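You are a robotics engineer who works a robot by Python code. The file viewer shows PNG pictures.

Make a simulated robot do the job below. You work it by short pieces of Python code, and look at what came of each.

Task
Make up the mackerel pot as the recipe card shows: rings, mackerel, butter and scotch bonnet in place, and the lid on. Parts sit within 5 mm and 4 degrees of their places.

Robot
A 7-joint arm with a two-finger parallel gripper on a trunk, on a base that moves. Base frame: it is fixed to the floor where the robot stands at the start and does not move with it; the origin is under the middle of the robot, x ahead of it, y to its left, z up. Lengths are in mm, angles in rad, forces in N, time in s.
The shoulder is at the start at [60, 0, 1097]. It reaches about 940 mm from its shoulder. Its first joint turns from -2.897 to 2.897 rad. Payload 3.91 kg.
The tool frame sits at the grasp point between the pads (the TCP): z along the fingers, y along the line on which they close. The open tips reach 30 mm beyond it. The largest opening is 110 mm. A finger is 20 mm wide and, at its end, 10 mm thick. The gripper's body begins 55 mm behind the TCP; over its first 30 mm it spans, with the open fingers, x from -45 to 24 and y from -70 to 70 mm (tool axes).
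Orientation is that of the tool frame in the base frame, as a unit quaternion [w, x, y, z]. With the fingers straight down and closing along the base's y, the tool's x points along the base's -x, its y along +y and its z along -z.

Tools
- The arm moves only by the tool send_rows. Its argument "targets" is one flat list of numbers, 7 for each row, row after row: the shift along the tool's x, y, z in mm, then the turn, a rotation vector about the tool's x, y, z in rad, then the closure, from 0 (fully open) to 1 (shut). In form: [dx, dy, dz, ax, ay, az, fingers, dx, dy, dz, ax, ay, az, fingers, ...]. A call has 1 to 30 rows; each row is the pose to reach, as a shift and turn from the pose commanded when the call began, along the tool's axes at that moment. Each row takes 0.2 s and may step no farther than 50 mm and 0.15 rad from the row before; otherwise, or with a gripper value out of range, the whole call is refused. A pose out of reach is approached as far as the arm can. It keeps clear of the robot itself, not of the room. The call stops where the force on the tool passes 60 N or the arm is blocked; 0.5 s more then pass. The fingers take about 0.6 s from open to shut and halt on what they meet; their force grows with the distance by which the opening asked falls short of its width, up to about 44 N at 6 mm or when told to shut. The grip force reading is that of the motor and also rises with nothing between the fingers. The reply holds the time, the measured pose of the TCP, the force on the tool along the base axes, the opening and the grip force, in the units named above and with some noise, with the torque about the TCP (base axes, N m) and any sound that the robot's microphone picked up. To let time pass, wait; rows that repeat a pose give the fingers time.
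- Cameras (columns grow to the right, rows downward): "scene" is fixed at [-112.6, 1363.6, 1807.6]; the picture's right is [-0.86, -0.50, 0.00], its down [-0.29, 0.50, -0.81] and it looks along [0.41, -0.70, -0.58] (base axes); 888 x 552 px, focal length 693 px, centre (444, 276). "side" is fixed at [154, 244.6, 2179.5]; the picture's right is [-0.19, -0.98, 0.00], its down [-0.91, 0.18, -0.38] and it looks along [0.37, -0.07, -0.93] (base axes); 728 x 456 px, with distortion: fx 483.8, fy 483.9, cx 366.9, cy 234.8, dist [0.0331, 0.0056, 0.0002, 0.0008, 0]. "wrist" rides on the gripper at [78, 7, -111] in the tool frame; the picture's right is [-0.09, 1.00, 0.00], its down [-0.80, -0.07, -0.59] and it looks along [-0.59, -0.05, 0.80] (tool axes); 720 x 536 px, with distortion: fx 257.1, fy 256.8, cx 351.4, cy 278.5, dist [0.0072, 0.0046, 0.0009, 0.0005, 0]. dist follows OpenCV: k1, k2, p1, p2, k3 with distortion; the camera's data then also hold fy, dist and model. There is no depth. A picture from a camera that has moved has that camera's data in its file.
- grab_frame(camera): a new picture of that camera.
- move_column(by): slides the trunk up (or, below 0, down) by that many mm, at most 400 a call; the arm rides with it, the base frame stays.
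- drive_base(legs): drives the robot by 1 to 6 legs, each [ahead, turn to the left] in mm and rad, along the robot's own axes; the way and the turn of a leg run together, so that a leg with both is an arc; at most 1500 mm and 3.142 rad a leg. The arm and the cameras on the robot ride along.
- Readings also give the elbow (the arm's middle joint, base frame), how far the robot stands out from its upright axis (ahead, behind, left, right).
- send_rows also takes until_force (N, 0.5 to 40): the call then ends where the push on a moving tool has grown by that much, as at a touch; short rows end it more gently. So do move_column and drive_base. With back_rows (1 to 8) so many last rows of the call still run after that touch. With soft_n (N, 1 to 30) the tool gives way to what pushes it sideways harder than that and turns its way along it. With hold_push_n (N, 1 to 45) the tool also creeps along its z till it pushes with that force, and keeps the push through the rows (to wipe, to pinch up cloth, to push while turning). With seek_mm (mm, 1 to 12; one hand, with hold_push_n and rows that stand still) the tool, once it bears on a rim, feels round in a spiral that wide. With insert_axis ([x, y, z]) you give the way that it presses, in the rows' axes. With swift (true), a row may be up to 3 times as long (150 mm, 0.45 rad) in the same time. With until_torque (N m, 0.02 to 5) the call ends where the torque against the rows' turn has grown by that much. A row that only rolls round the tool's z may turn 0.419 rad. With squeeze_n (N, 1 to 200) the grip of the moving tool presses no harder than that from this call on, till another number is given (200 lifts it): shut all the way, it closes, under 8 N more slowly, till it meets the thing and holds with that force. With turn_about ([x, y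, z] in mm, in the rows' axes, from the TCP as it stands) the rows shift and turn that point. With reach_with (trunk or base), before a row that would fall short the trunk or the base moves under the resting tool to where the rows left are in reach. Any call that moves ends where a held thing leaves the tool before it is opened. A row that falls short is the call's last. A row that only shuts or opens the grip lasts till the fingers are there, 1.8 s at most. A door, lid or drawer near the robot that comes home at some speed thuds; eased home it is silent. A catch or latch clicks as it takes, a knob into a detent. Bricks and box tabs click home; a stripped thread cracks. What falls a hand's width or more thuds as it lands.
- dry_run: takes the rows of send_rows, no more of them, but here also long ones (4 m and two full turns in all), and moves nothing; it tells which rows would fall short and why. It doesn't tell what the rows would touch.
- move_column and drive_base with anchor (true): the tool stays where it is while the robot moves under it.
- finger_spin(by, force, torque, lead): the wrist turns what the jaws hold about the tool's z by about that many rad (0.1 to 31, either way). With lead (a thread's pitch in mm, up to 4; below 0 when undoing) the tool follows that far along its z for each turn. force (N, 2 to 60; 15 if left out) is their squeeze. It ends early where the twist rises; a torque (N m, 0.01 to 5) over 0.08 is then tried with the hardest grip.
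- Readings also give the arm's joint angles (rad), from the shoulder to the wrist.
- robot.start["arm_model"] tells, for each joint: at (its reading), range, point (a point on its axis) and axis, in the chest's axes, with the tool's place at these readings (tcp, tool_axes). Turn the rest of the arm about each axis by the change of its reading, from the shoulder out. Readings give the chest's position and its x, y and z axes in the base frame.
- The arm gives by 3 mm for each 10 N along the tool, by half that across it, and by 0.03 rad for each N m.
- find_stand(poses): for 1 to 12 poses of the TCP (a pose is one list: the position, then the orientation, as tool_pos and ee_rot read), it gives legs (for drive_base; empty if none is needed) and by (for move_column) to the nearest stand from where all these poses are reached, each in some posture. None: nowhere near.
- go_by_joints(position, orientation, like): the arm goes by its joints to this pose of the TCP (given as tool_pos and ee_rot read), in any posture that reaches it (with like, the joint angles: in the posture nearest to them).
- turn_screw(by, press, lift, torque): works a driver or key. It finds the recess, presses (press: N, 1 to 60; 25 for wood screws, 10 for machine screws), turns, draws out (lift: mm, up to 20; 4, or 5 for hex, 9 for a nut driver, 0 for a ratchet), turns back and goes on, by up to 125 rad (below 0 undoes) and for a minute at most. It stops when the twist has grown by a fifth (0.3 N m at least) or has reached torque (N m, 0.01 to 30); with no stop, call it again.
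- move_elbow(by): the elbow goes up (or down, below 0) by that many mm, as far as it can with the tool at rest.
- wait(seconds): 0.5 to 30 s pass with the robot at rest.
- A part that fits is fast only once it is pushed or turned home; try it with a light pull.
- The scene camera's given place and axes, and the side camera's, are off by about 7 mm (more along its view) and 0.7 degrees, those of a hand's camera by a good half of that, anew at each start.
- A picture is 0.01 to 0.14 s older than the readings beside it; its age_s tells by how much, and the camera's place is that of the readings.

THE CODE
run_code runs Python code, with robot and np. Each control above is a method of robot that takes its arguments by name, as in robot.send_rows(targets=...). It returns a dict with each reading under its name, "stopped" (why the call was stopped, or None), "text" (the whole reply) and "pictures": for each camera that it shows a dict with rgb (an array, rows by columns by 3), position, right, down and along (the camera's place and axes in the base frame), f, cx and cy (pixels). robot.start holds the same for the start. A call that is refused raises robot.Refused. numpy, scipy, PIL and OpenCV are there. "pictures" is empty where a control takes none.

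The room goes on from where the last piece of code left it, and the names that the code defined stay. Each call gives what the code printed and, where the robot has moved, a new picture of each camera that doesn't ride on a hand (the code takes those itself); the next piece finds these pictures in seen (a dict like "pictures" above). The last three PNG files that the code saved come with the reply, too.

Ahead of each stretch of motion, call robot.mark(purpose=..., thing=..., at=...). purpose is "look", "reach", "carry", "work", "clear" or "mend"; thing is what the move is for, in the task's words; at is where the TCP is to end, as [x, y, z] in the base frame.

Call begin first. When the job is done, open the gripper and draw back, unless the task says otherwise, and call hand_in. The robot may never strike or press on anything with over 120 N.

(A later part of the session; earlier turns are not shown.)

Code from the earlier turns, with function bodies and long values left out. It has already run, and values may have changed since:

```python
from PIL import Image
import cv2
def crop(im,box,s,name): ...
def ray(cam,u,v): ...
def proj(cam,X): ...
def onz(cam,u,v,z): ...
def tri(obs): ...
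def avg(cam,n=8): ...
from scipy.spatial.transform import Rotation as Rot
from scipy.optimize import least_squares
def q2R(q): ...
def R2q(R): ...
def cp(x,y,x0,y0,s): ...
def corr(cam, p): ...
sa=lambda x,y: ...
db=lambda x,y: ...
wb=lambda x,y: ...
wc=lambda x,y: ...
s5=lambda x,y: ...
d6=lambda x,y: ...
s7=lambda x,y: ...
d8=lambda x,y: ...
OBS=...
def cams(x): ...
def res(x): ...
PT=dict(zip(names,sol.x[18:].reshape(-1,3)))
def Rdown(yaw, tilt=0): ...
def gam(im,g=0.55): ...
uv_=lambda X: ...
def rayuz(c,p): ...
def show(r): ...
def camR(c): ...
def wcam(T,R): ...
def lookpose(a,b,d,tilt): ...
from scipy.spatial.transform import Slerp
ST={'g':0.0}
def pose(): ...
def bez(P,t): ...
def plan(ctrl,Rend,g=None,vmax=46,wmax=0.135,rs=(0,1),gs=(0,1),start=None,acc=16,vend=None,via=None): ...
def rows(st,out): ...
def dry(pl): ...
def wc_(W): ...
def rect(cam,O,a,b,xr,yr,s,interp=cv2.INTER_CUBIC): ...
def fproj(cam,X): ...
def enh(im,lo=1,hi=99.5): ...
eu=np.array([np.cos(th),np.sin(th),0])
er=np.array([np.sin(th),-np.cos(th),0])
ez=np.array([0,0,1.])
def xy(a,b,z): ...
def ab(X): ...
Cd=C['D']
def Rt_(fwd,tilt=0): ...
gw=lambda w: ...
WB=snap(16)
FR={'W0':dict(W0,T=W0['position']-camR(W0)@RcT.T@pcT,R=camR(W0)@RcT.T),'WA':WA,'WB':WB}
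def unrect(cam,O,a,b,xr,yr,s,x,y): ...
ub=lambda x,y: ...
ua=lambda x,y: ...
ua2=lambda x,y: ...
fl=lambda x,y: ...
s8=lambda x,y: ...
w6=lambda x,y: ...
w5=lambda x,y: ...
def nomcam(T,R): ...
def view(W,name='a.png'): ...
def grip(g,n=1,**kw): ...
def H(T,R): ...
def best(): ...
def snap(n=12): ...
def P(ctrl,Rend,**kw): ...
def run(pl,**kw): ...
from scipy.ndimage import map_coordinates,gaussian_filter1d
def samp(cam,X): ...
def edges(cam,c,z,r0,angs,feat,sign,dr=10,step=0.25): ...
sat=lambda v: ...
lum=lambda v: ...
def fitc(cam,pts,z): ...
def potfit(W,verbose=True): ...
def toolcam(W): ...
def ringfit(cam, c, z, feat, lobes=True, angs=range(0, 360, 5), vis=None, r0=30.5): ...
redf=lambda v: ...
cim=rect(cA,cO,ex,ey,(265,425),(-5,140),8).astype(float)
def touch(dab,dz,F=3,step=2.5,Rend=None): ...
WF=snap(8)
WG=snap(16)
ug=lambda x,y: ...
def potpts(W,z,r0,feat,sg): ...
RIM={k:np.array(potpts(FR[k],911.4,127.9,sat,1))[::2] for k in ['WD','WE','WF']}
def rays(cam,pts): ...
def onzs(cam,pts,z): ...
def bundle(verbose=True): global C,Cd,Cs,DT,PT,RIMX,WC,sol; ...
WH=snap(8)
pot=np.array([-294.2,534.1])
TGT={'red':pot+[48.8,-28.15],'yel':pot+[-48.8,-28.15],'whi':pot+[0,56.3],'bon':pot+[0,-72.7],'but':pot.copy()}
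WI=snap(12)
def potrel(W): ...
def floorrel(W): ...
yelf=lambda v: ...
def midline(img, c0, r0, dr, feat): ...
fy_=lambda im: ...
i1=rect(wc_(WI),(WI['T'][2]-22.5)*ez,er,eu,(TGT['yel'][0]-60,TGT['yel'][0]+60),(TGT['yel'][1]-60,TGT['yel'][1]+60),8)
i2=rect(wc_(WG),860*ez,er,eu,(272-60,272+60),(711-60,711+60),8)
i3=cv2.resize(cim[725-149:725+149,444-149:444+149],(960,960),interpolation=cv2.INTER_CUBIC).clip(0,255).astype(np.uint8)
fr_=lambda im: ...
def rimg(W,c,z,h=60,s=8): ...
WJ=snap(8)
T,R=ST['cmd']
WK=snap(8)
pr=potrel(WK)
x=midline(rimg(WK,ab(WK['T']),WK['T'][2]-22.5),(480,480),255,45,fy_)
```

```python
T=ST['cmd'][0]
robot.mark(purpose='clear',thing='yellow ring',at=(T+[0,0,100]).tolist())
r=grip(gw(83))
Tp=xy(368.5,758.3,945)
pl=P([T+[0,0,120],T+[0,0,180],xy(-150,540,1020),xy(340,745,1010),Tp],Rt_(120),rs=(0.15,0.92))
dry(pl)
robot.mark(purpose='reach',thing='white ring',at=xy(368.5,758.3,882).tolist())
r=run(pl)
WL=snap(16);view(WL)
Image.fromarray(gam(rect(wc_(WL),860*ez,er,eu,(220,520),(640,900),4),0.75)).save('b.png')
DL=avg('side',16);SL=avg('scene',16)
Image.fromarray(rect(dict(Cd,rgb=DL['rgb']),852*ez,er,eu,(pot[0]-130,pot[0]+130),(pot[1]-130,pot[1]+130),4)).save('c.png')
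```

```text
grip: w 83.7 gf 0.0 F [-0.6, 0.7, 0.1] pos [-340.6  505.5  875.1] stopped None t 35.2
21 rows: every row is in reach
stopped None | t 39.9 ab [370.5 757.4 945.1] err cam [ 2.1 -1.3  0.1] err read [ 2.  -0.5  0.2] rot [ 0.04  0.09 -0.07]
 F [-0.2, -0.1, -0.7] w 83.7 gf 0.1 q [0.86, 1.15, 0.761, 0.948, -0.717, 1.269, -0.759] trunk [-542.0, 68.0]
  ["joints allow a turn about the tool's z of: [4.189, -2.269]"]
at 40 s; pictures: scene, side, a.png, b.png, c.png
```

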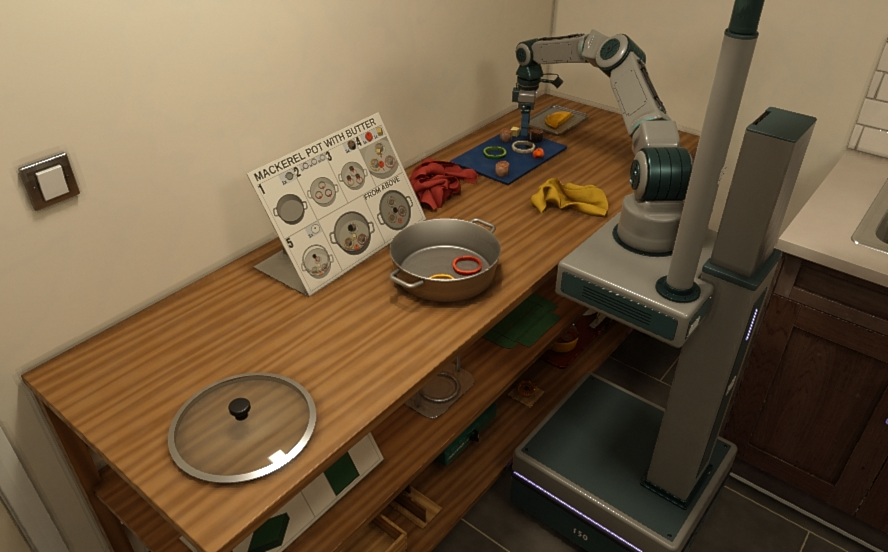

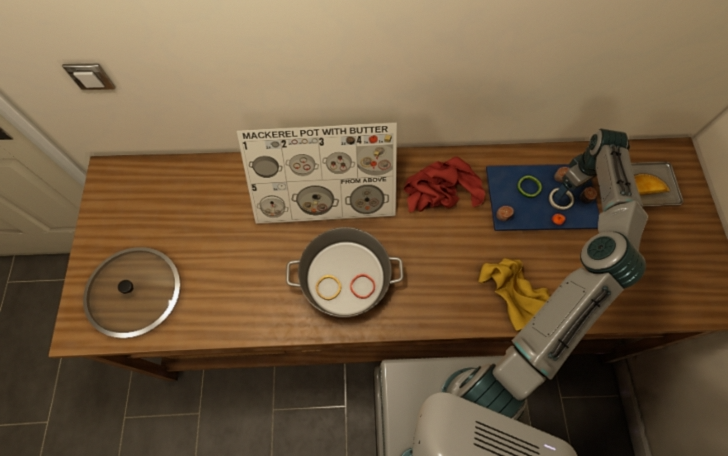

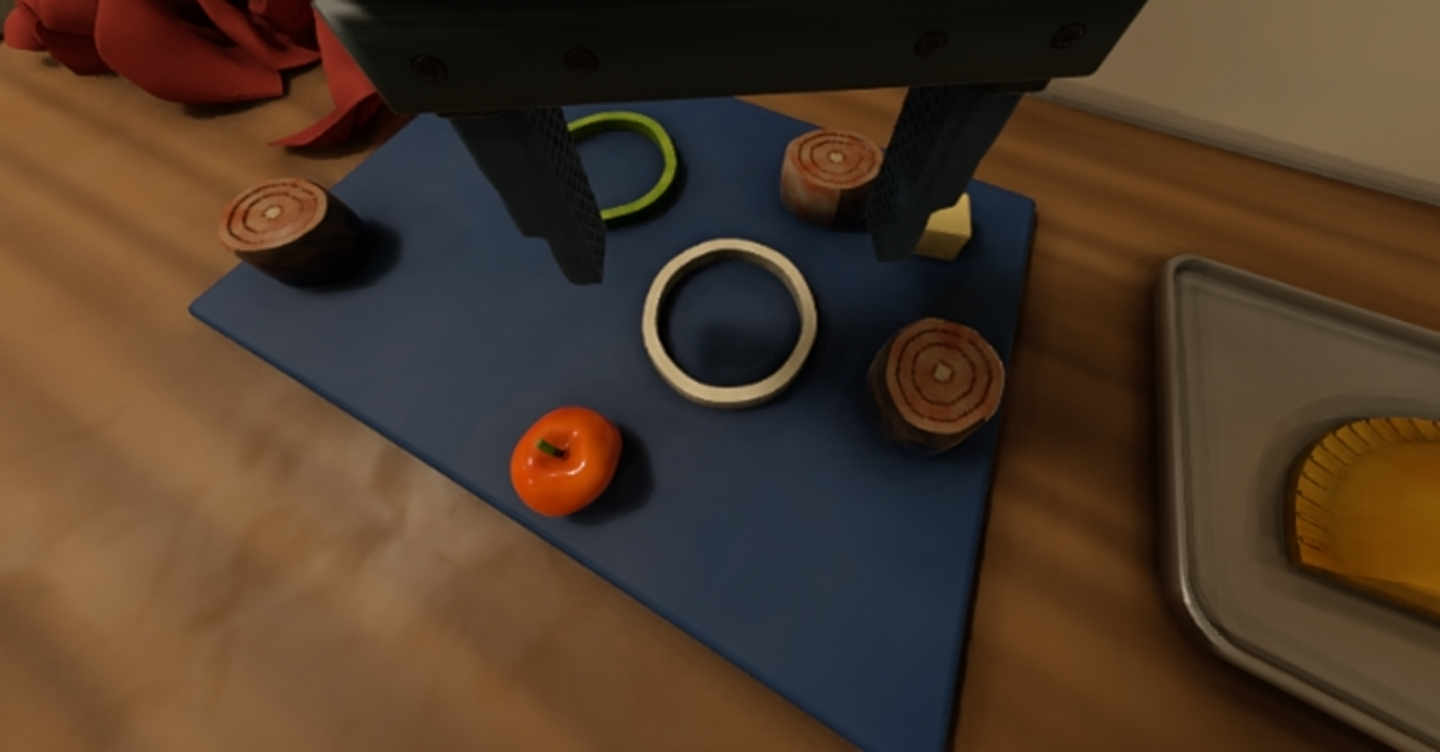

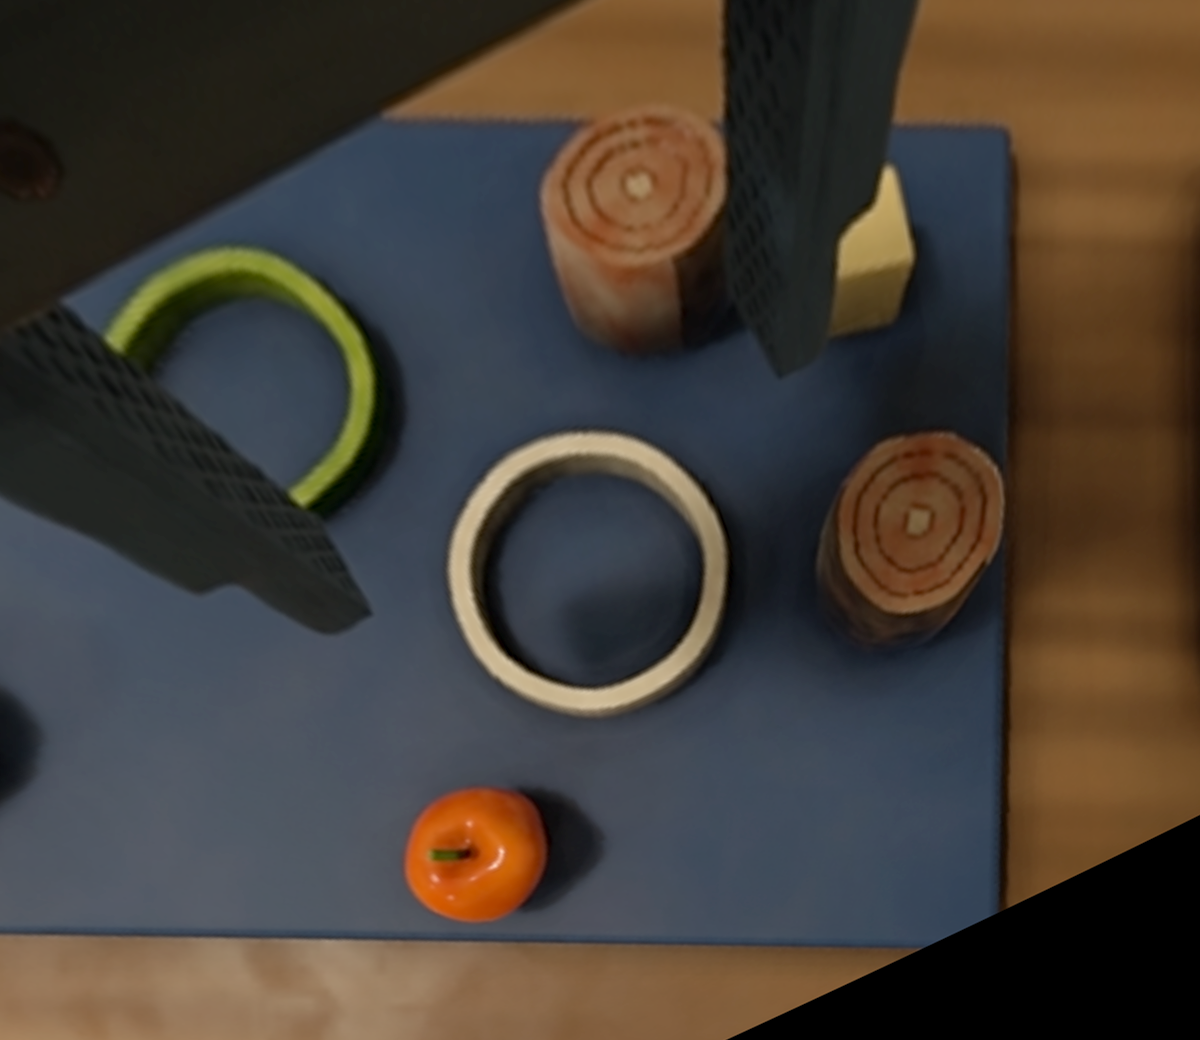

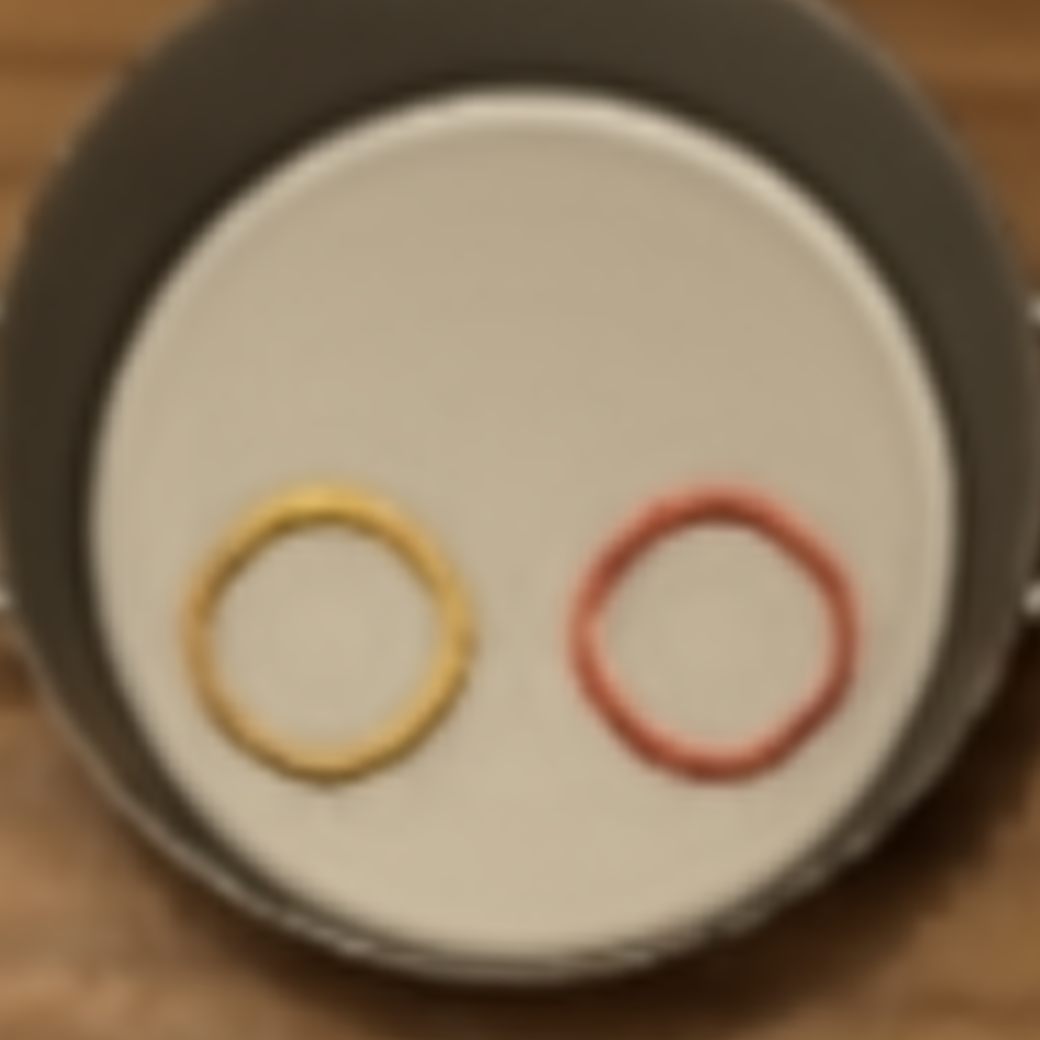

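```python
FR['WL']=WL
Tg=xy(366.5,757.6,882)
r=run(P([Tg+[0,0,30],Tg],Rt_(120),acc=12))
r=grip(1,squeeze_n=9)
WM=snap(8);view(WM,'b.png')
assert 64<r['gripper_width']<72
T=ST['cmd'][0]
pot=np.array([-293.7,533.7])
TGT={'red':pot+[48.8,-28.15],'yel':pot+[-48.8,-28.15],'whi':pot+[0,56.3],'bon':pot+[0,-72.7],'but':pot.copy()}
Tq=xy(TGT['whi'][0]-0.5,TGT['whi'][1]-0.5,884)
pl=P([T+[0,0,170],xy(250,700,1020),xy(-200,560,1020),Tq+[0,0,180],Tq+[0,0,130],Tq],Rt_(120))
dry(pl);print([ab(o[0]).round().tolist() for o in pl[1]])
```

```text
stopped None | t 41.0 ab [368.9 758.4 882. ] err cam [2.6 1.1 0. ] err read [2.2 0.6 0. ] rot [-0.08 -0.03 -0.11]
 F [-0.3, -0.1, 0.2] w 83.7 gf 0.1 q [0.859, 1.232, 0.747, 0.969, -0.766, 1.178, -0.73] trunk [-542.0, 68.0]
  ["joints allow a turn about the tool's z of: [4.363, -2.269]"]
grip: w 70.5 gf 10.2 F [-0.1, 0.1, -0.4] pos [368.8 757.8 882.5] stopped None t 42.8
21 rows: every row is in reach
[[366.0, 757.0, 900.0], [360.0, 755.0, 931.0], [337.0, 745.0, 967.0], [301.0, 732.0, 990.0], [259.0, 717.0, 1003.0], [216.0, 703.0, 1011.0], [175.0, 690.0, 1016.0], [131.0, 676.0, 1020.0], [88.0, 664.0, 1023.0], [44.0, 652.0, 1025.0], [1.0, 641.0, 1027.0], [-43.0, 630.0, 1028.0], [-88.0, 619.0, 1029.0], [-131.0, 610.0, 1028.0], [-175.0, 602.0, 1026.0], [-220.0, 595.0, 1021.0], [-262.0, 590.0, 1006.0], [-288.0, 589.0, 971.0], [-294.0, 589.0, 928.0], [-294.0, 589.0, 898.0], [-294.0, 590.0, 884.0]]
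at 43 s; pictures: scene, side, b.png
```

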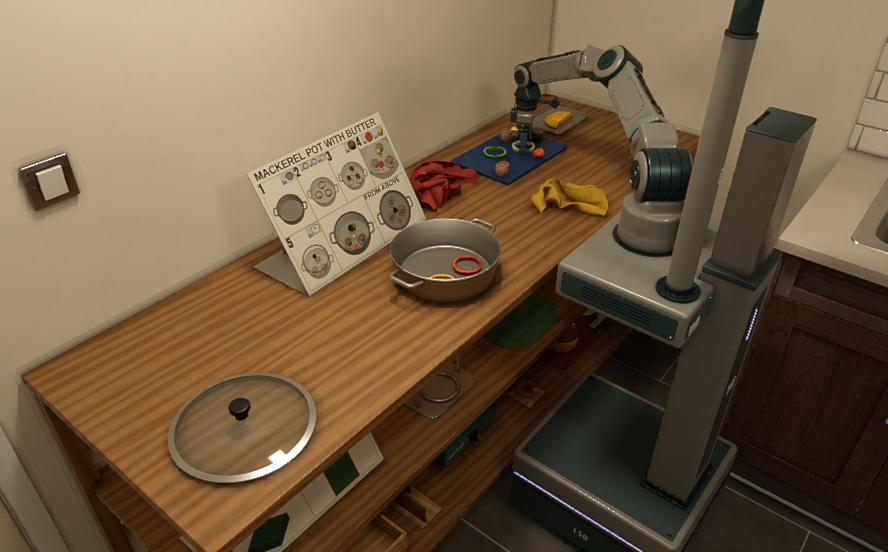

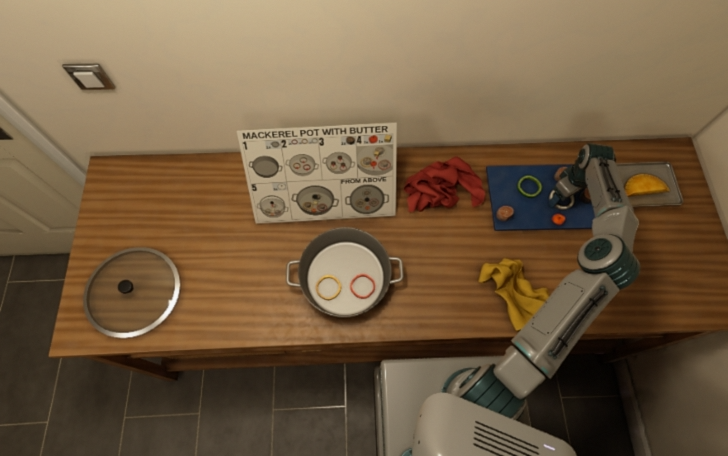

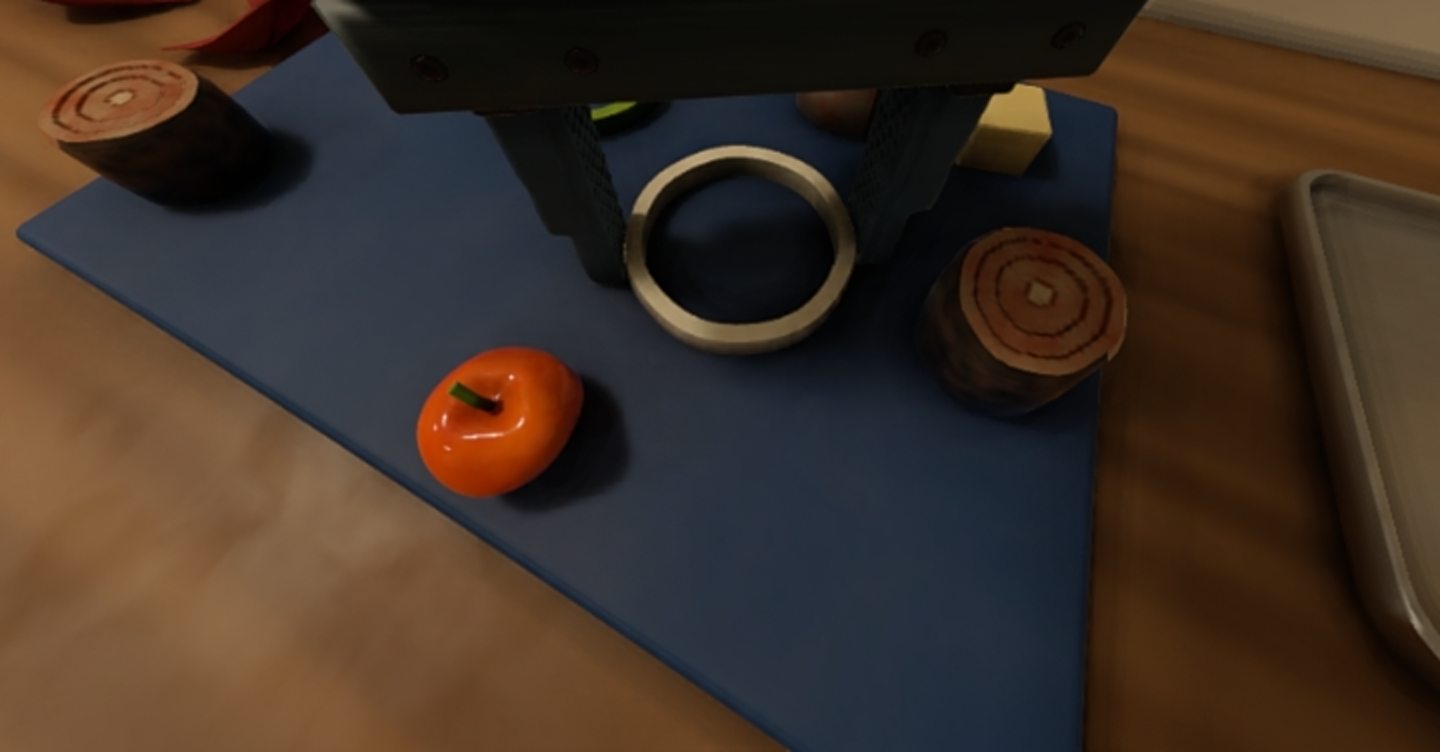

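```python
ST['cmd']=(ST['cmd'][0]+1.8*er,ST['cmd'][1]);T=ST['cmd'][0]
Tq=xy(TGT['whi'][0],TGT['whi'][1]-0.5,884)
pl=P([T+[0,0,170],xy(250,700,1020),xy(-200,560,1020),Tq+[0,0,180],Tq+[0,0,130],Tq],Rt_(120))
robot.mark(purpose='carry',thing='white ring',at=xy(*TGT['whi'],876).tolist())
r=run(pl)
WN=snap(12);view(WN);pr=potrel(WN);floorrel(WN)
fw_=lambda im:im[...,0]+im[...,1]
i1=rimg(WM,ab(WM['T']),WM['T'][2]-22.5);x=midline(i1,(480,480),255,45,fw_)
print('rel',ab(WN['T'])[:2]+x[1:3]/8-pr[:2])
Image.fromarray(rect(wc_(WN),853*ez,er,eu,(pot[0]-130,pot[0]+130),(pot[1]-130,pot[1]+130),4)).save('c.png')
```

```text
stopped None | t 47.6 ab [-293.7  588.2  883.5] err cam [-0.6 -0.7 -0.7] err read [ 0.6 -1.9 -0.3] rot [ 0.04  0.1  -0.12]
 F [-0.5, 0.2, 0.5] w 70.5 gf 10.9 q [-0.119, 0.878, 0.723, 1.803, -0.806, 0.782, 0.745] trunk [-542.0, 68.0]
  ["joints allow a turn about the tool's z of: [3.665, -4.014]"]
pot in this view [-294.36  534.97  913.27] 9 0.06
floor in this view [-292.58  534.89  846.78] 65 0.33
r 255.8 c [-3.3  5. ] h2 [-1.3 -1.2] h3 [ 0.4 -1. ] h4 1.1 phase -12.1
rel [ 0.24 53.87]
at 48 s; pictures: scene, side, a.png, c.png
```

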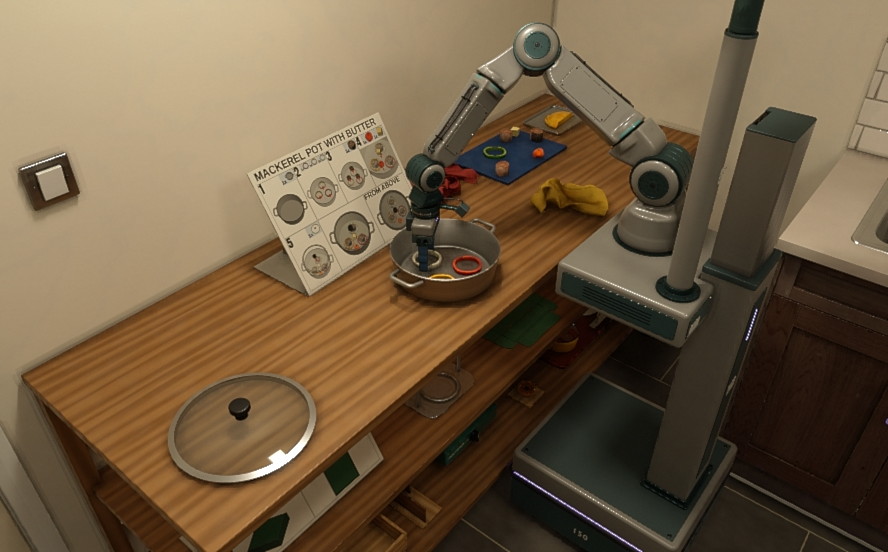

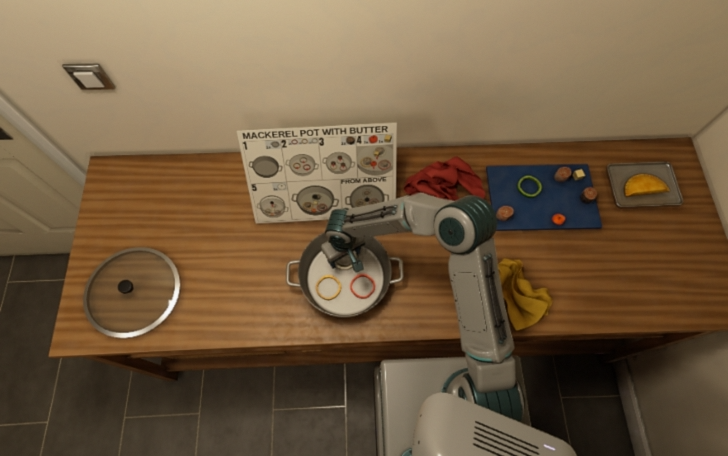

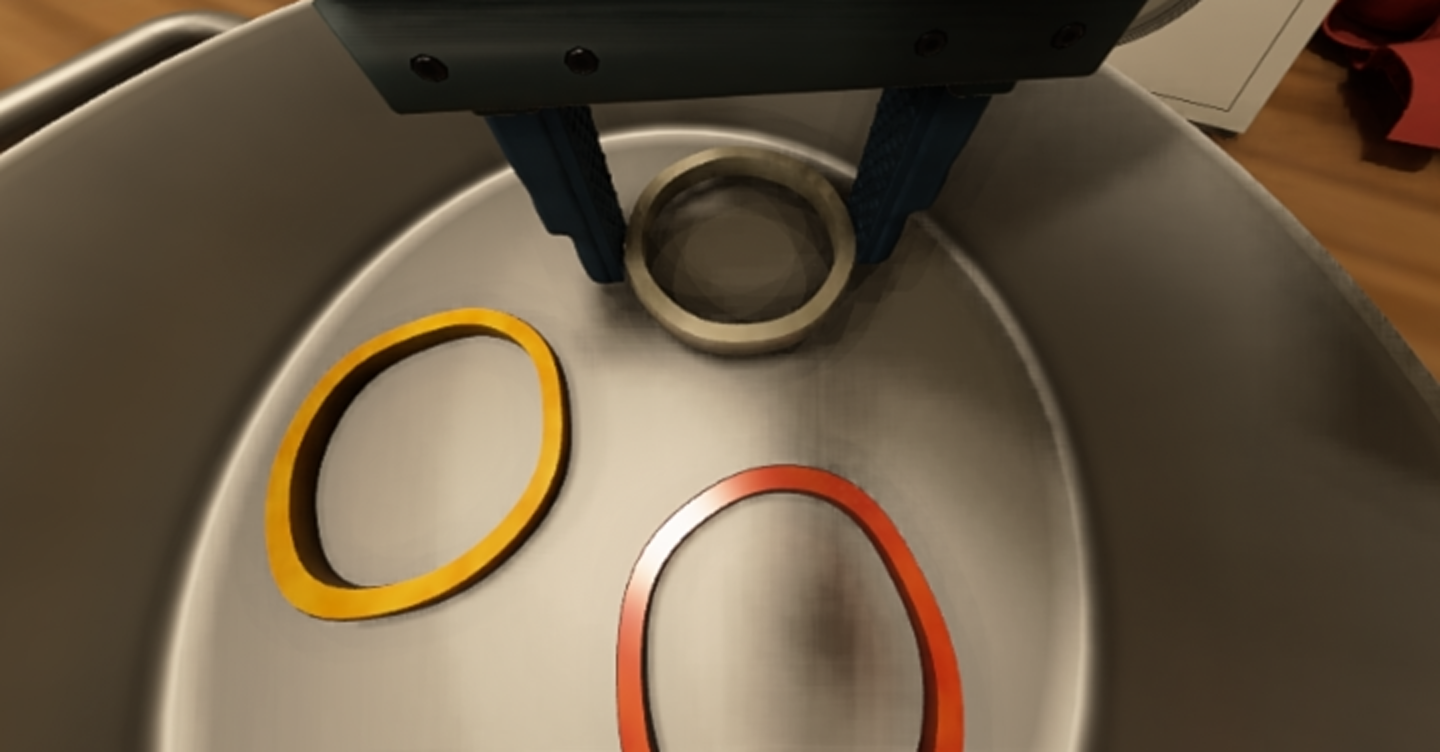

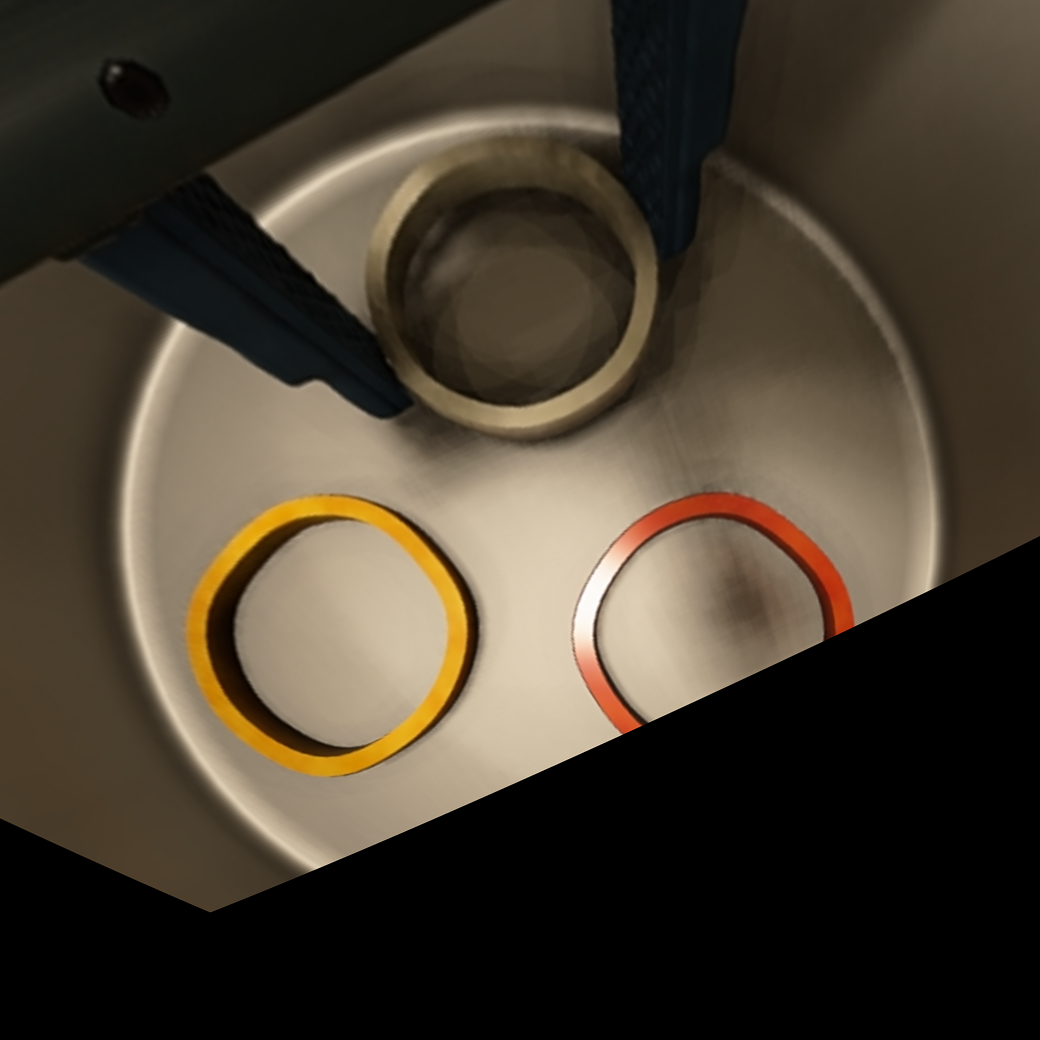

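```python
def touch(dab,dz,F=2.5,step=2.5,Rend=None):
    T,R=ST['cmd'];n=int(np.ceil(dz/step));d=dab[0]*er+dab[1]*eu
    Re=R if Rend is None else Rend
    sl=Slerp([0,1],Rot.from_matrix([R,Re]))
    out=[(T+d*min(1,(i+1)/2)-ez*dz*(i+1)/n,sl(min(1,(i+1)/2)).as_matrix(),ST['g']) for i in range(n)]
    r=run(((T,R),out),until_force=F)
    if r['stopped']: ST['cmd']=(np.r_[(T+d)[:2],best()[0][2]],Re)
    return r
r=touch((0.9,1.5),14)
WO=snap(8);floorrel(WO)
def ringpos(W,nm,z=853):
    f={'yel':fy_,'red':fr_}[nm];x=midline(rimg(W,TGT[nm],z),(480,480),255,45,f);return TGT[nm]+x[1:3]/8
y=ringpos(WO,'yel');print('white rel to yellow',ab(WO['T'])[:2]+[-.4,.6]-y,'want',TGT['whi']-TGT['yel'])
Image.fromarray(rect(wc_(WO),853*ez,er,eu,(pot[0]-130,pot[0]+130),(pot[1]-130,pot[1]+130),4)).save('c.png')
```

```text
stopped stopped in row 6: the force on the tool changed by as much as was asked; the commanded pose now lies on the row's line, as far along as the tool got | t 49.2 ab [-293.5  591.5  875.3] err cam [-0.6  0.6  4.3] err read [-0.8  0.4  6.3] rot [ 0.09 -0.09 -0.1 ]
 F [-0.4, 0.1, 0.4] w 70.5 gf 10.1 q [-0.124, 0.894, 0.709, 1.796, -0.815, 0.771, 0.745] trunk [-543.0, 67.0]
  ["joints allow a turn about the tool's z of: [3.665, -4.014]", "stopped in row 6: the force on the tool changed by as much as was asked; the commanded pose now lies on the row's line, as far along as the tool got"]
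floor in this view [-293.45  535.87  846.57] 58 0.3
r 255.3 c [-1.5  2.3] h2 [0.2 0. ] h3 [-0.1  0.1] h4 5.5 phase -0.3
white rel to yellow [48.74 86.27] want [48.8  84.45]
at 49 s; pictures: scene, side, c.png
```

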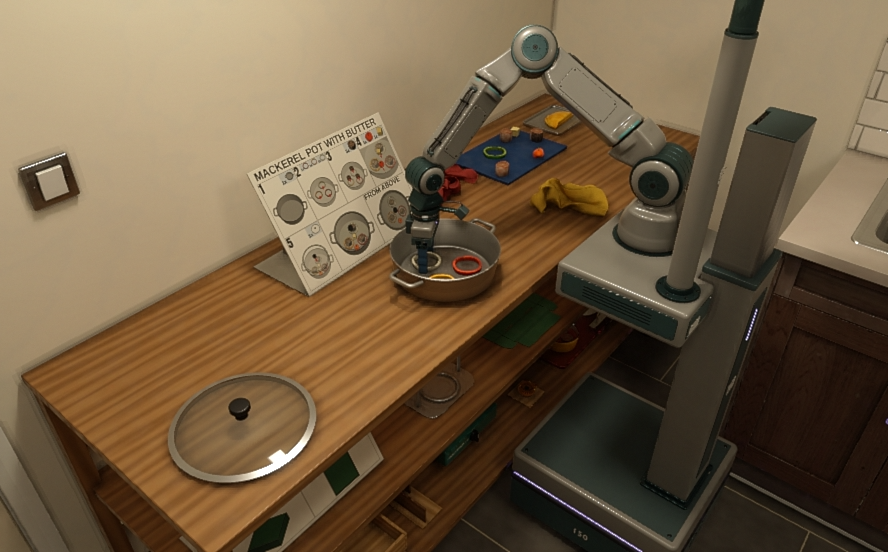

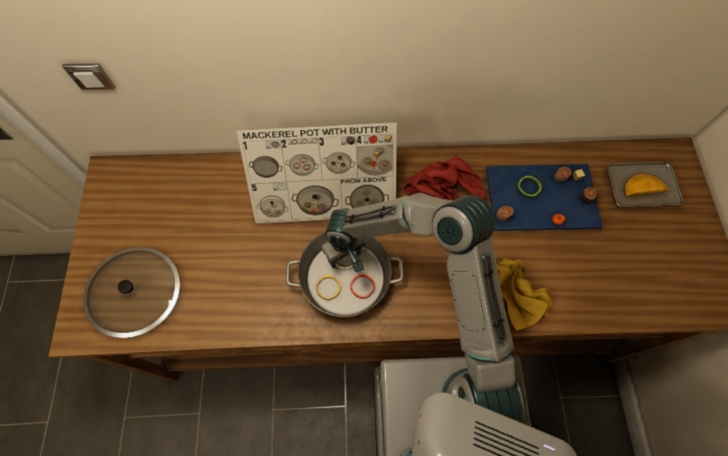

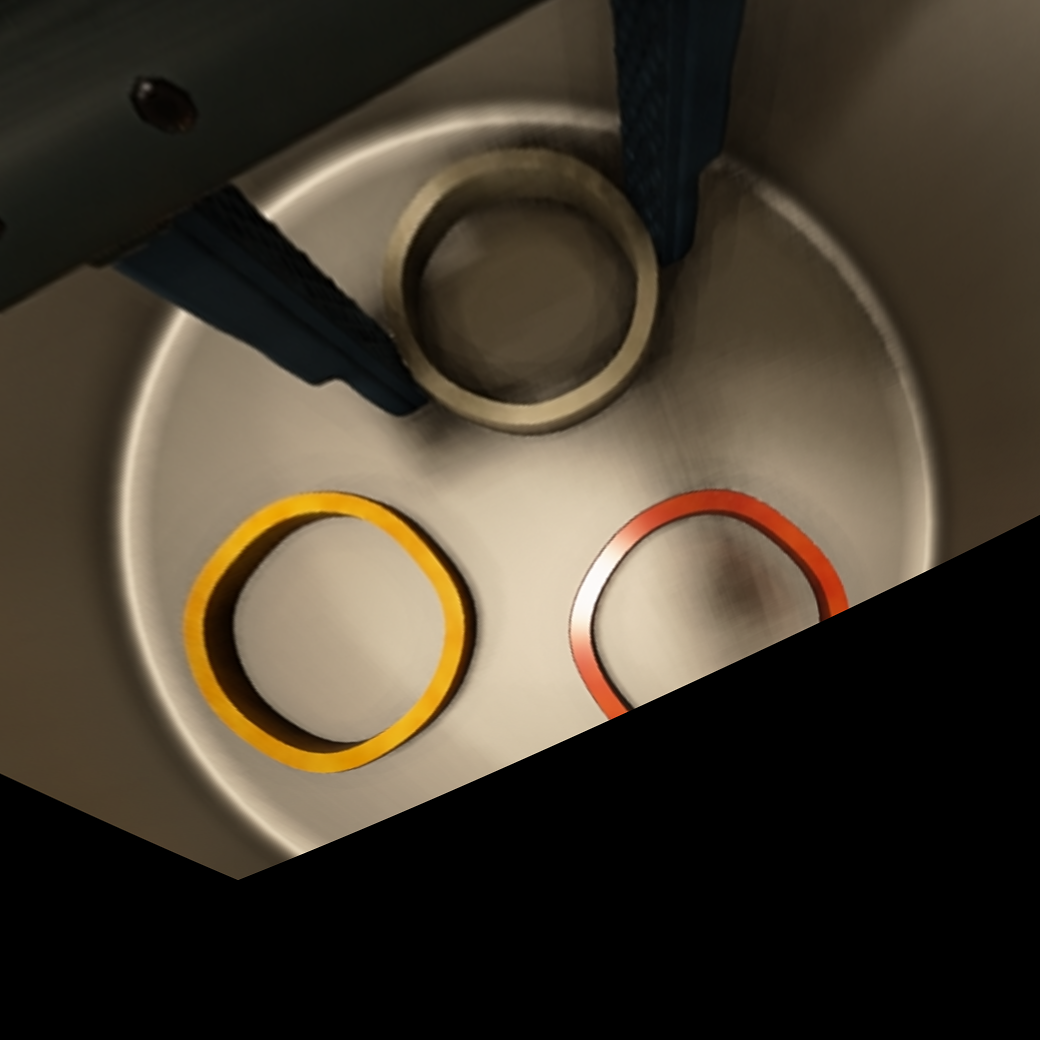

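```python
cL=wc_(WL);ul=lambda x,y:unrect(cL,860*ez,er,eu,(220,520),(640,900),4,x,y)
FR['WM']=WM;FR['WH']=WH
OBS['whi']['WL']=ul(588,571);OBS['m2']['WL']=ul(638,184);OBS['m3']['WL']=ul(918,520);OBS['m1']['WL']=fl(272,212);OBS['brdNL']['WL']=fl(188,310)
OBS['m3']['WM']=fl(1041,293);OBS['m1']['WM']=fl(120,97);OBS['brdNL']['WM']=fl(15,232);OBS['m1']['WH']=fl(456,473);OBS['brdFL']['WH']=fl(133,190)
OBS['brdFR']={'WL':ul(1010,128),'WM':fl(1117,108),'D':d8(905,114)}
RIM['WI']=np.array(potpts(WI,912.9,127.4,sat,1))[::2];FR['WI']=WI
bundle()
tiles=[]
for nm,W in [('m1',WB),('m1',WG),('m1',WH),('m2',WL),('m3',WL),('m3',WM)]:
    c=ab(PT[nm]);tiles.append(enh(rimg(W,c,c[2],30,8)))
for c0 in [(444,725),(758,724),(600,453)]:
    k=0.3105*8;M=np.float32([[k,0,240-k*c0[0]],[0,k,240-k*c0[1]]]);tiles.append(enh(cv2.warpAffine(cim,M,(480,480),flags=cv2.INTER_CUBIC).clip(0,255)))
Image.fromarray(np.vstack([np.hstack(tiles[i:i+3]) for i in(0,3,6)])).save('a.png')
```

```text
[[-2.78  2.11 12.05 -0.52 -0.36 -0.36]
 [ 1.95  0.26  4.76  0.01  0.48 -0.55]
 [ 1.14 -3.38 -1.59  0.29 -0.19 -0.39]] [   9.35   29.2  -293.33  533.44  913.82  126.96] 60.0 sd [0.31 0.62 0.73 0.12 0.08 0.06 0.17 0.86 0.43 0.47 0.98 0.35]
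{'W0': [-0.3, 0.1, 0.0], 'WA': [-0.4, 0.7, -1.1], 'WB': [0.0, -0.8, -0.4], 'WC1': [-0.2, -0.6, -1.2], 'WG': [1.4, 0.3, -0.2], 'WD': [-0.1, 0.0, 0.2], 'WE': [0.3, -0.8, 0.6], 'WF': [-0.4, -0.8, 1.0], 'WL': [-0.1, -0.2, 0.5], 'WM': [-0.8, 0.6, 0.7], 'WH': [0.6, 0.5, 0.1], 'WI': [0.4, 0.4, -0.2]}
hRn [-139.8  505.8  904.8] sd [0.9 1.  1.3] {'S': [0.1, -0.1], 'D': [-0.3, 0.1], 'W0': [-0.2, 0.0]}
hRf [-139.2  562.1  904.4] sd [1.4 1.  1.3] {'S': [-0.5, -0.0], 'D': [0.3, 0.7], 'W0': [0.0, 0.2]}
cKnob [-222.9  755.7  898.2] sd [1.2 0.8 1.5] {'S': [-0.1, 0.2], 'D': [0.2, -0.2], 'W0': [0.3, 0.0], 'WA': [-0.1, -0.1]}
cBon [-222.4  740.5  873.1] sd [1.1 0.8 1.6] {'S': [-0.1, 0.2], 'D': [0.1, -0.2], 'W0': [0.5, -0.2], 'WA': [-0.1, 0.0]}
cBR [-138.3  725.6  843.7] sd [0.7 0.7 1.1] {'S': [0.0, -0.0], 'D': [-0.5, -0.1], 'WA': [0.7, -0.6], 'WB': [-0.2, -0.1], 'WD': [0.1, 0.0], 'WE': [-0.2, 0.6], 'WF': [-1.5, -0.5]}
cloth [172.1 364.1 851.9] sd [1.2 0.9 2.3] {'S': [-0.8, -1.2], 'D': [-0.2, 0.3], 'W0': [-0.2, -0.6]}
m1 [186.6 709.9 882.2] sd [0.4 0.4 1. ] {'S': [0.5, -0.0], 'D': [-0.0, -0.0], 'WB': [0.6, -0.2], 'WG': [0.1, -0.4], 'WC1': [-0.3, -0.3], 'WL': [-0.2, 0.1], 'WM': [-0.1, 0.3], 'WH': [0.3, 0.1]}
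m2 [382.3 835.  882. ] sd [1.2 0.7 1.5] {'S': [-0.0, -0.1], 'D': [-0.1, -0.0], 'WL': [-0.0, -0.1]}
m3 [444.8 759.8 883.1] sd [1.  1.  1.8] {'S': [0.3, 0.0], 'D': [-0.1, 0.1], 'WL': [-0.4, -0.2], 'WM': [0.2, 0.2]}
brdNL [156.8 666.3 847.8] sd [0.5 0.6 1.1] {'S': [0.0, 0.3], 'D': [0.5, 0.5], 'WB': [-0.4, 0.5], 'WG': [0.2, 0.6], 'WL': [0.6, 0.0], 'WM': [0.5, -0.8]}
brdNR [470.6 661.5 851. ] sd [0.8 1.8 1.7] {'S': [0.3, 0.1], 'D': [-0.1, -0.2], 'WG': [0.0, 0.0]}
red [196.6 833.1 860.3] sd [0.8 0.7 1.6] {'S': [0.2, 0.1], 'D': [-0.1, -0.2], 'WB': [0.0, -0.0]}
yel [272.6 710.9 860.5] sd [0.8 1.  1.9] {'S': [-0.1, -0.0], 'D': [-0.0, -0.1], 'WG': [-0.1, -0.0]}
whi [367.3 757.1 861. ] sd [0.7 0.6 1.3] {'S': [-0.1, -0.2], 'D': [-0.0, 0.1], 'WG': [-0.2, -0.3], 'WL': [-0.1, 0.2]}
cKnob2 [-373.4  759.9  917.3] sd [1.2 0.9 1.6] {'WA': [-0.0, 0.1], 'S': [0.2, 0.1], 'D': [-0.2, -0.1]}
green [278.  802.6 861.2] sd [0.7 0.8 1.6] {'WB': [-0.1, -0.3], 'S': [-0.1, 0.0], 'D': [-0.0, -0.1], 'WG': [0.5, -0.2]}
brdFL [159.8 884.  848.1] sd [1.1 0.6 1.3] {'WB': [-0.3, -0.2], 'D': [0.5, -0.2], 'S': [-0.6, 0.0], 'WG': [0.0, 0.2], 'WC1': [0.8, 0.1], 'WH': [-0.1, -0.1]}
brdFR [475.5 876.3 852. ] sd [2.2 1.4 2.2] {'WL': [0.2, 0.2], 'WM': [-0.2, -0.1], 'D': [-0.1, 0.0]}
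at 49 s; pictures: a.png
```

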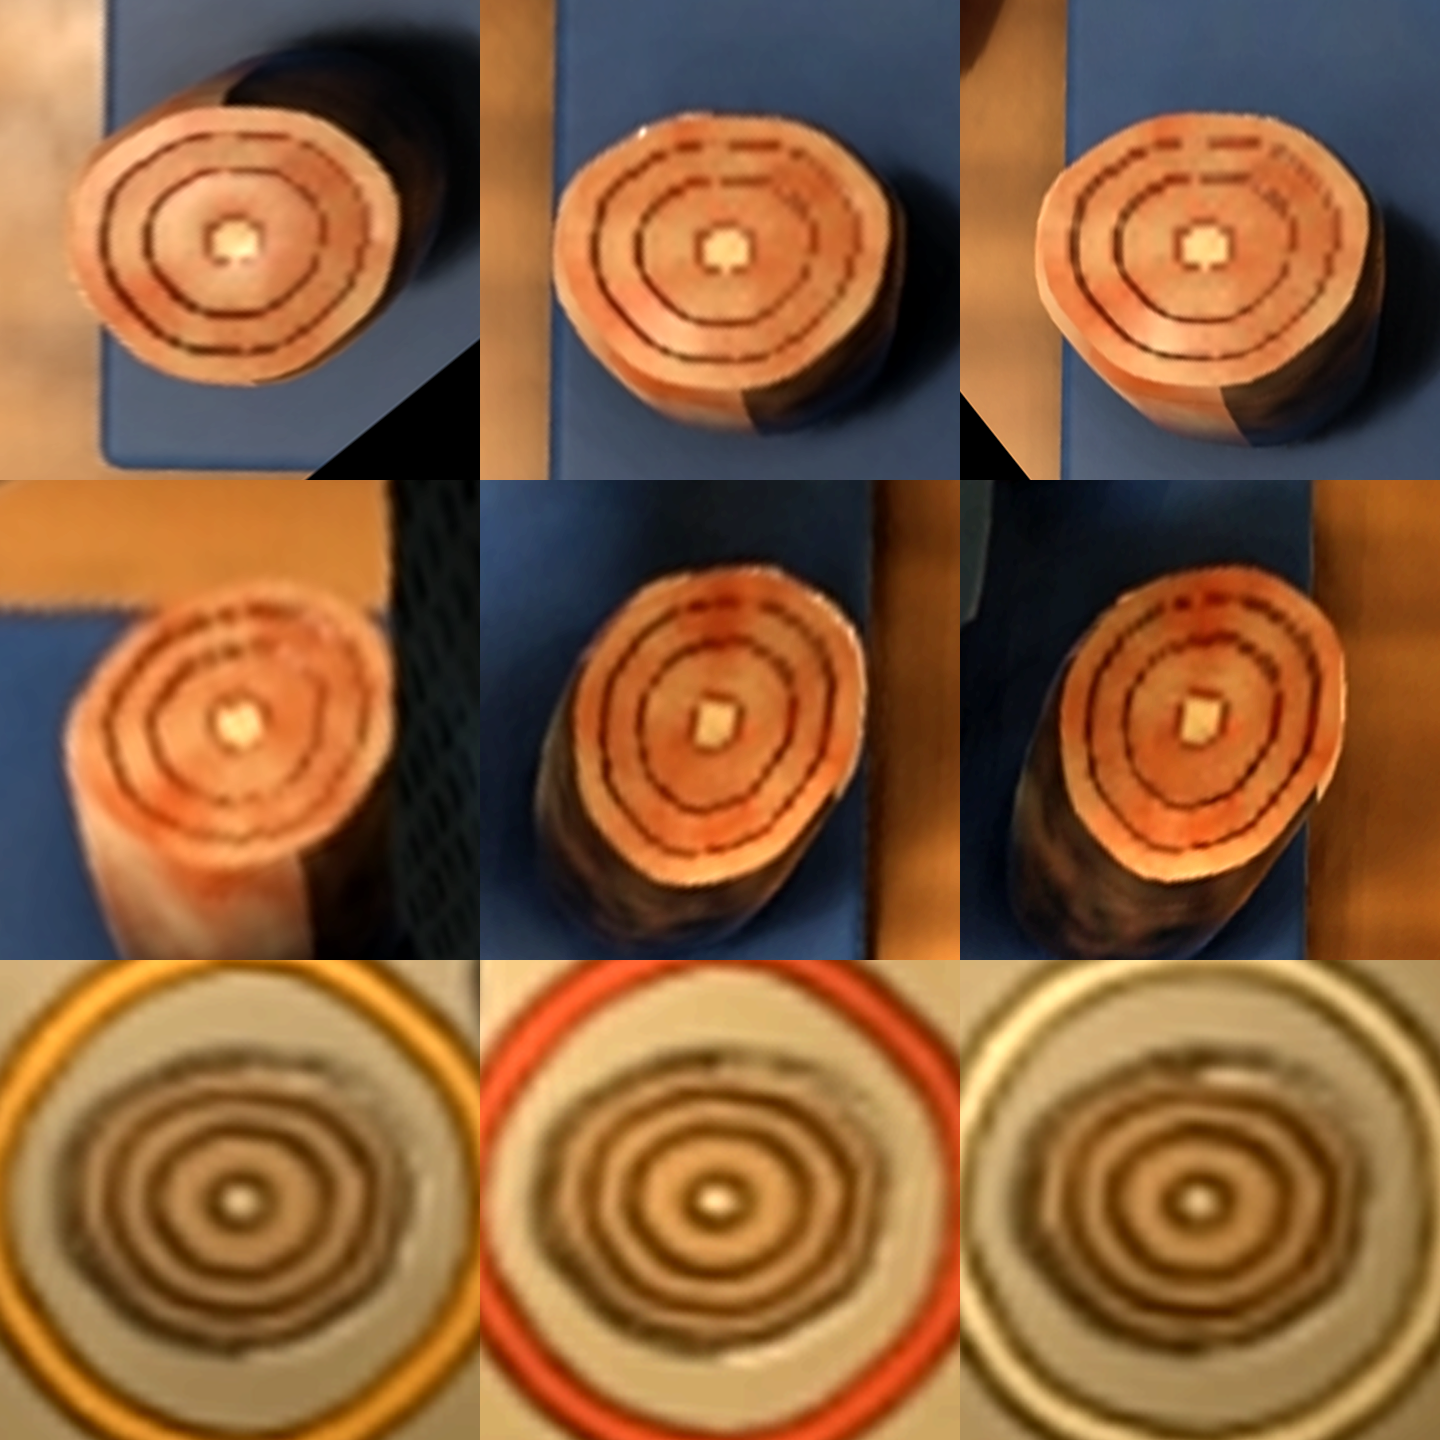

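```python
def grain(img,yaw0,card=False,c0=None):
    F=img.astype(float)[...,:2].sum(2)
    if c0 is None:
        G=cv2.GaussianBlur(img.astype(np.float32)[...,1:].sum(2),(0,0),7);h=img.shape[0]//2
        sub=G[h-35:h+35,h-35:h+35];j,i=np.unravel_index(sub.argmax(),sub.shape);c0=(i+h-35,j+h-35)
    Rg=cv2.GaussianBlur(F,(0,0),2)-cv2.GaussianBlur(F,(0,0),9);Q=[]
    for k,(A,B) in enumerate([(133,108),(90,73)]):
        for a in np.radians(range(0,360,3)):
            t=a-np.radians(yaw0);r0=1/np.hypot(np.cos(t)/A,np.sin(t)/B);rr=np.arange(r0-14,r0+14,.25)
            v=map_coordinates(Rg,[c0[1]-rr*np.sin(a),c0[0]+rr*np.cos(a)],order=1);i=v.argmin()
            if 0<i<len(rr)-1 and v[i]<-4: Q.append((k,a,rr[i]))
    Q=np.array(Q);k=Q[:,0].astype(int);px=Q[:,2]*np.cos(Q[:,1]);py=Q[:,2]*np.sin(Q[:,1])
    def rs(x):
        t=np.arctan2(py-x[1],px-x[0])-np.radians(x[2]);return np.hypot(px-x[0],py-x[1])-np.array(x[3:5])[k]/np.hypot(np.cos(t),np.sin(t)/x[5])
    s=least_squares(rs,[0,0,yaw0,133,90,.82],loss='soft_l1',f_scale=2).x
    h=img.shape[0]/2;off=np.array([c0[0]+s[0]-h,h-c0[1]+s[1]])/8
    print('yaw',s[2].round(1),'off',off.round(1),'size',s[3:5].round(1),s[5].round(3),len(Q));return s[2],off,s[3]
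for t,y in zip(tiles,[6,6,6,26,240,240,0,0,0]): grain(t,y)
```

```text
yaw 6.7 off [-0.7 -0. ] size [131.1  87.8] 0.836 235
yaw 5.8 off [ 0.6 -1.2] size [130.6  86.9] 0.839 235
yaw 5.8 off [ 0.5 -0.8] size [131.1  87. ] 0.839 233
yaw 22.5 off [-0.2 -0.5] size [129.4  86.7] 0.852 230
yaw 242.1 off [-0.6 -0.4] size [130.1  87.2] 0.84 238
yaw 242.3 off [0. 0.] size [129.6  86.7] 0.841 238
yaw 0.9 off [ 0.1 -0.2] size [129.7  86.8] 0.83 240
yaw 1.2 off [-0.2 -0.1] size [128.8  86.1] 0.839 240
yaw 0.6 off [-0.1 -0.3] size [130.   86.5] 0.83 240
at 49 s; pictures: none, as the robot has not moved
```

```python
def tcp(G,R,d=22): return G-d*R[:,2]
T=ST['cmd'][0]
ZB=850.0
R3=Rt_(62.2,8);G3=xy(444.8,759.8,ZB+13+8+1.4)
Tp=tcp(G3,R3)+[0,0,45]
pl=P([T+[0,0,120],T+[0,0,180],xy(-100,600,1020),xy(410,740,1010),Tp],R3,rs=(0.15,0.92),g=gw(54),gs=(0.2,0.7))
pl=(pl[0],[(a,b,gw(80)+(gw(54)-gw(80))*np.clip((i-4)/8,0,1)) for i,(a,b,c) in enumerate(pl[1])])
print(robot.dry_run(targets=rows(pl[0],pl[1]+[(tcp(G3,R3),R3,0.5)]))['text'])
robot.mark(purpose='clear',thing='white ring',at=(T+[0,0,100]).tolist())
r=grip(gw(80))
robot.mark(purpose='reach',thing='mackerel',at=tcp(G3,R3).tolist())
r=run(pl)
WP=snap(16);view(WP)
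t=enh(rimg(WP,(444.8,759.8),882.6,30,8));grain(t,242)
Image.fromarray(gam(rect(wc_(WP),873*ez,er,eu,(320,500),(660,890),5),0.75)).save('b.png')
```

```text
every row is in reach
grip: w 80.6 gf 0.0 F [-0.3, 0.8, -0.1] pos [-293.7  591.7  874. ] stopped None t 49.5
stopped None | t 54.2 ab [442.6 755.  940.1] err cam [-0.7 -2.5  1.3] err read [-0.9 -1.6  0.6] rot [-0.11  0.06 -0.05]
 F [-0.1, -0.8, 0.1] w 54.1 gf 0.0 q [0.855, 1.143, 0.546, 0.869, -0.536, 1.1, 0.065] trunk [-543.0, 67.0]
  ["joints allow a turn about the tool's z of: [3.316, -3.142]"]
yaw 243.1 off [ 1.2 -0.6] size [130.9  87.8] 0.842 236
at 54 s; pictures: scene, side, a.png, b.png
```

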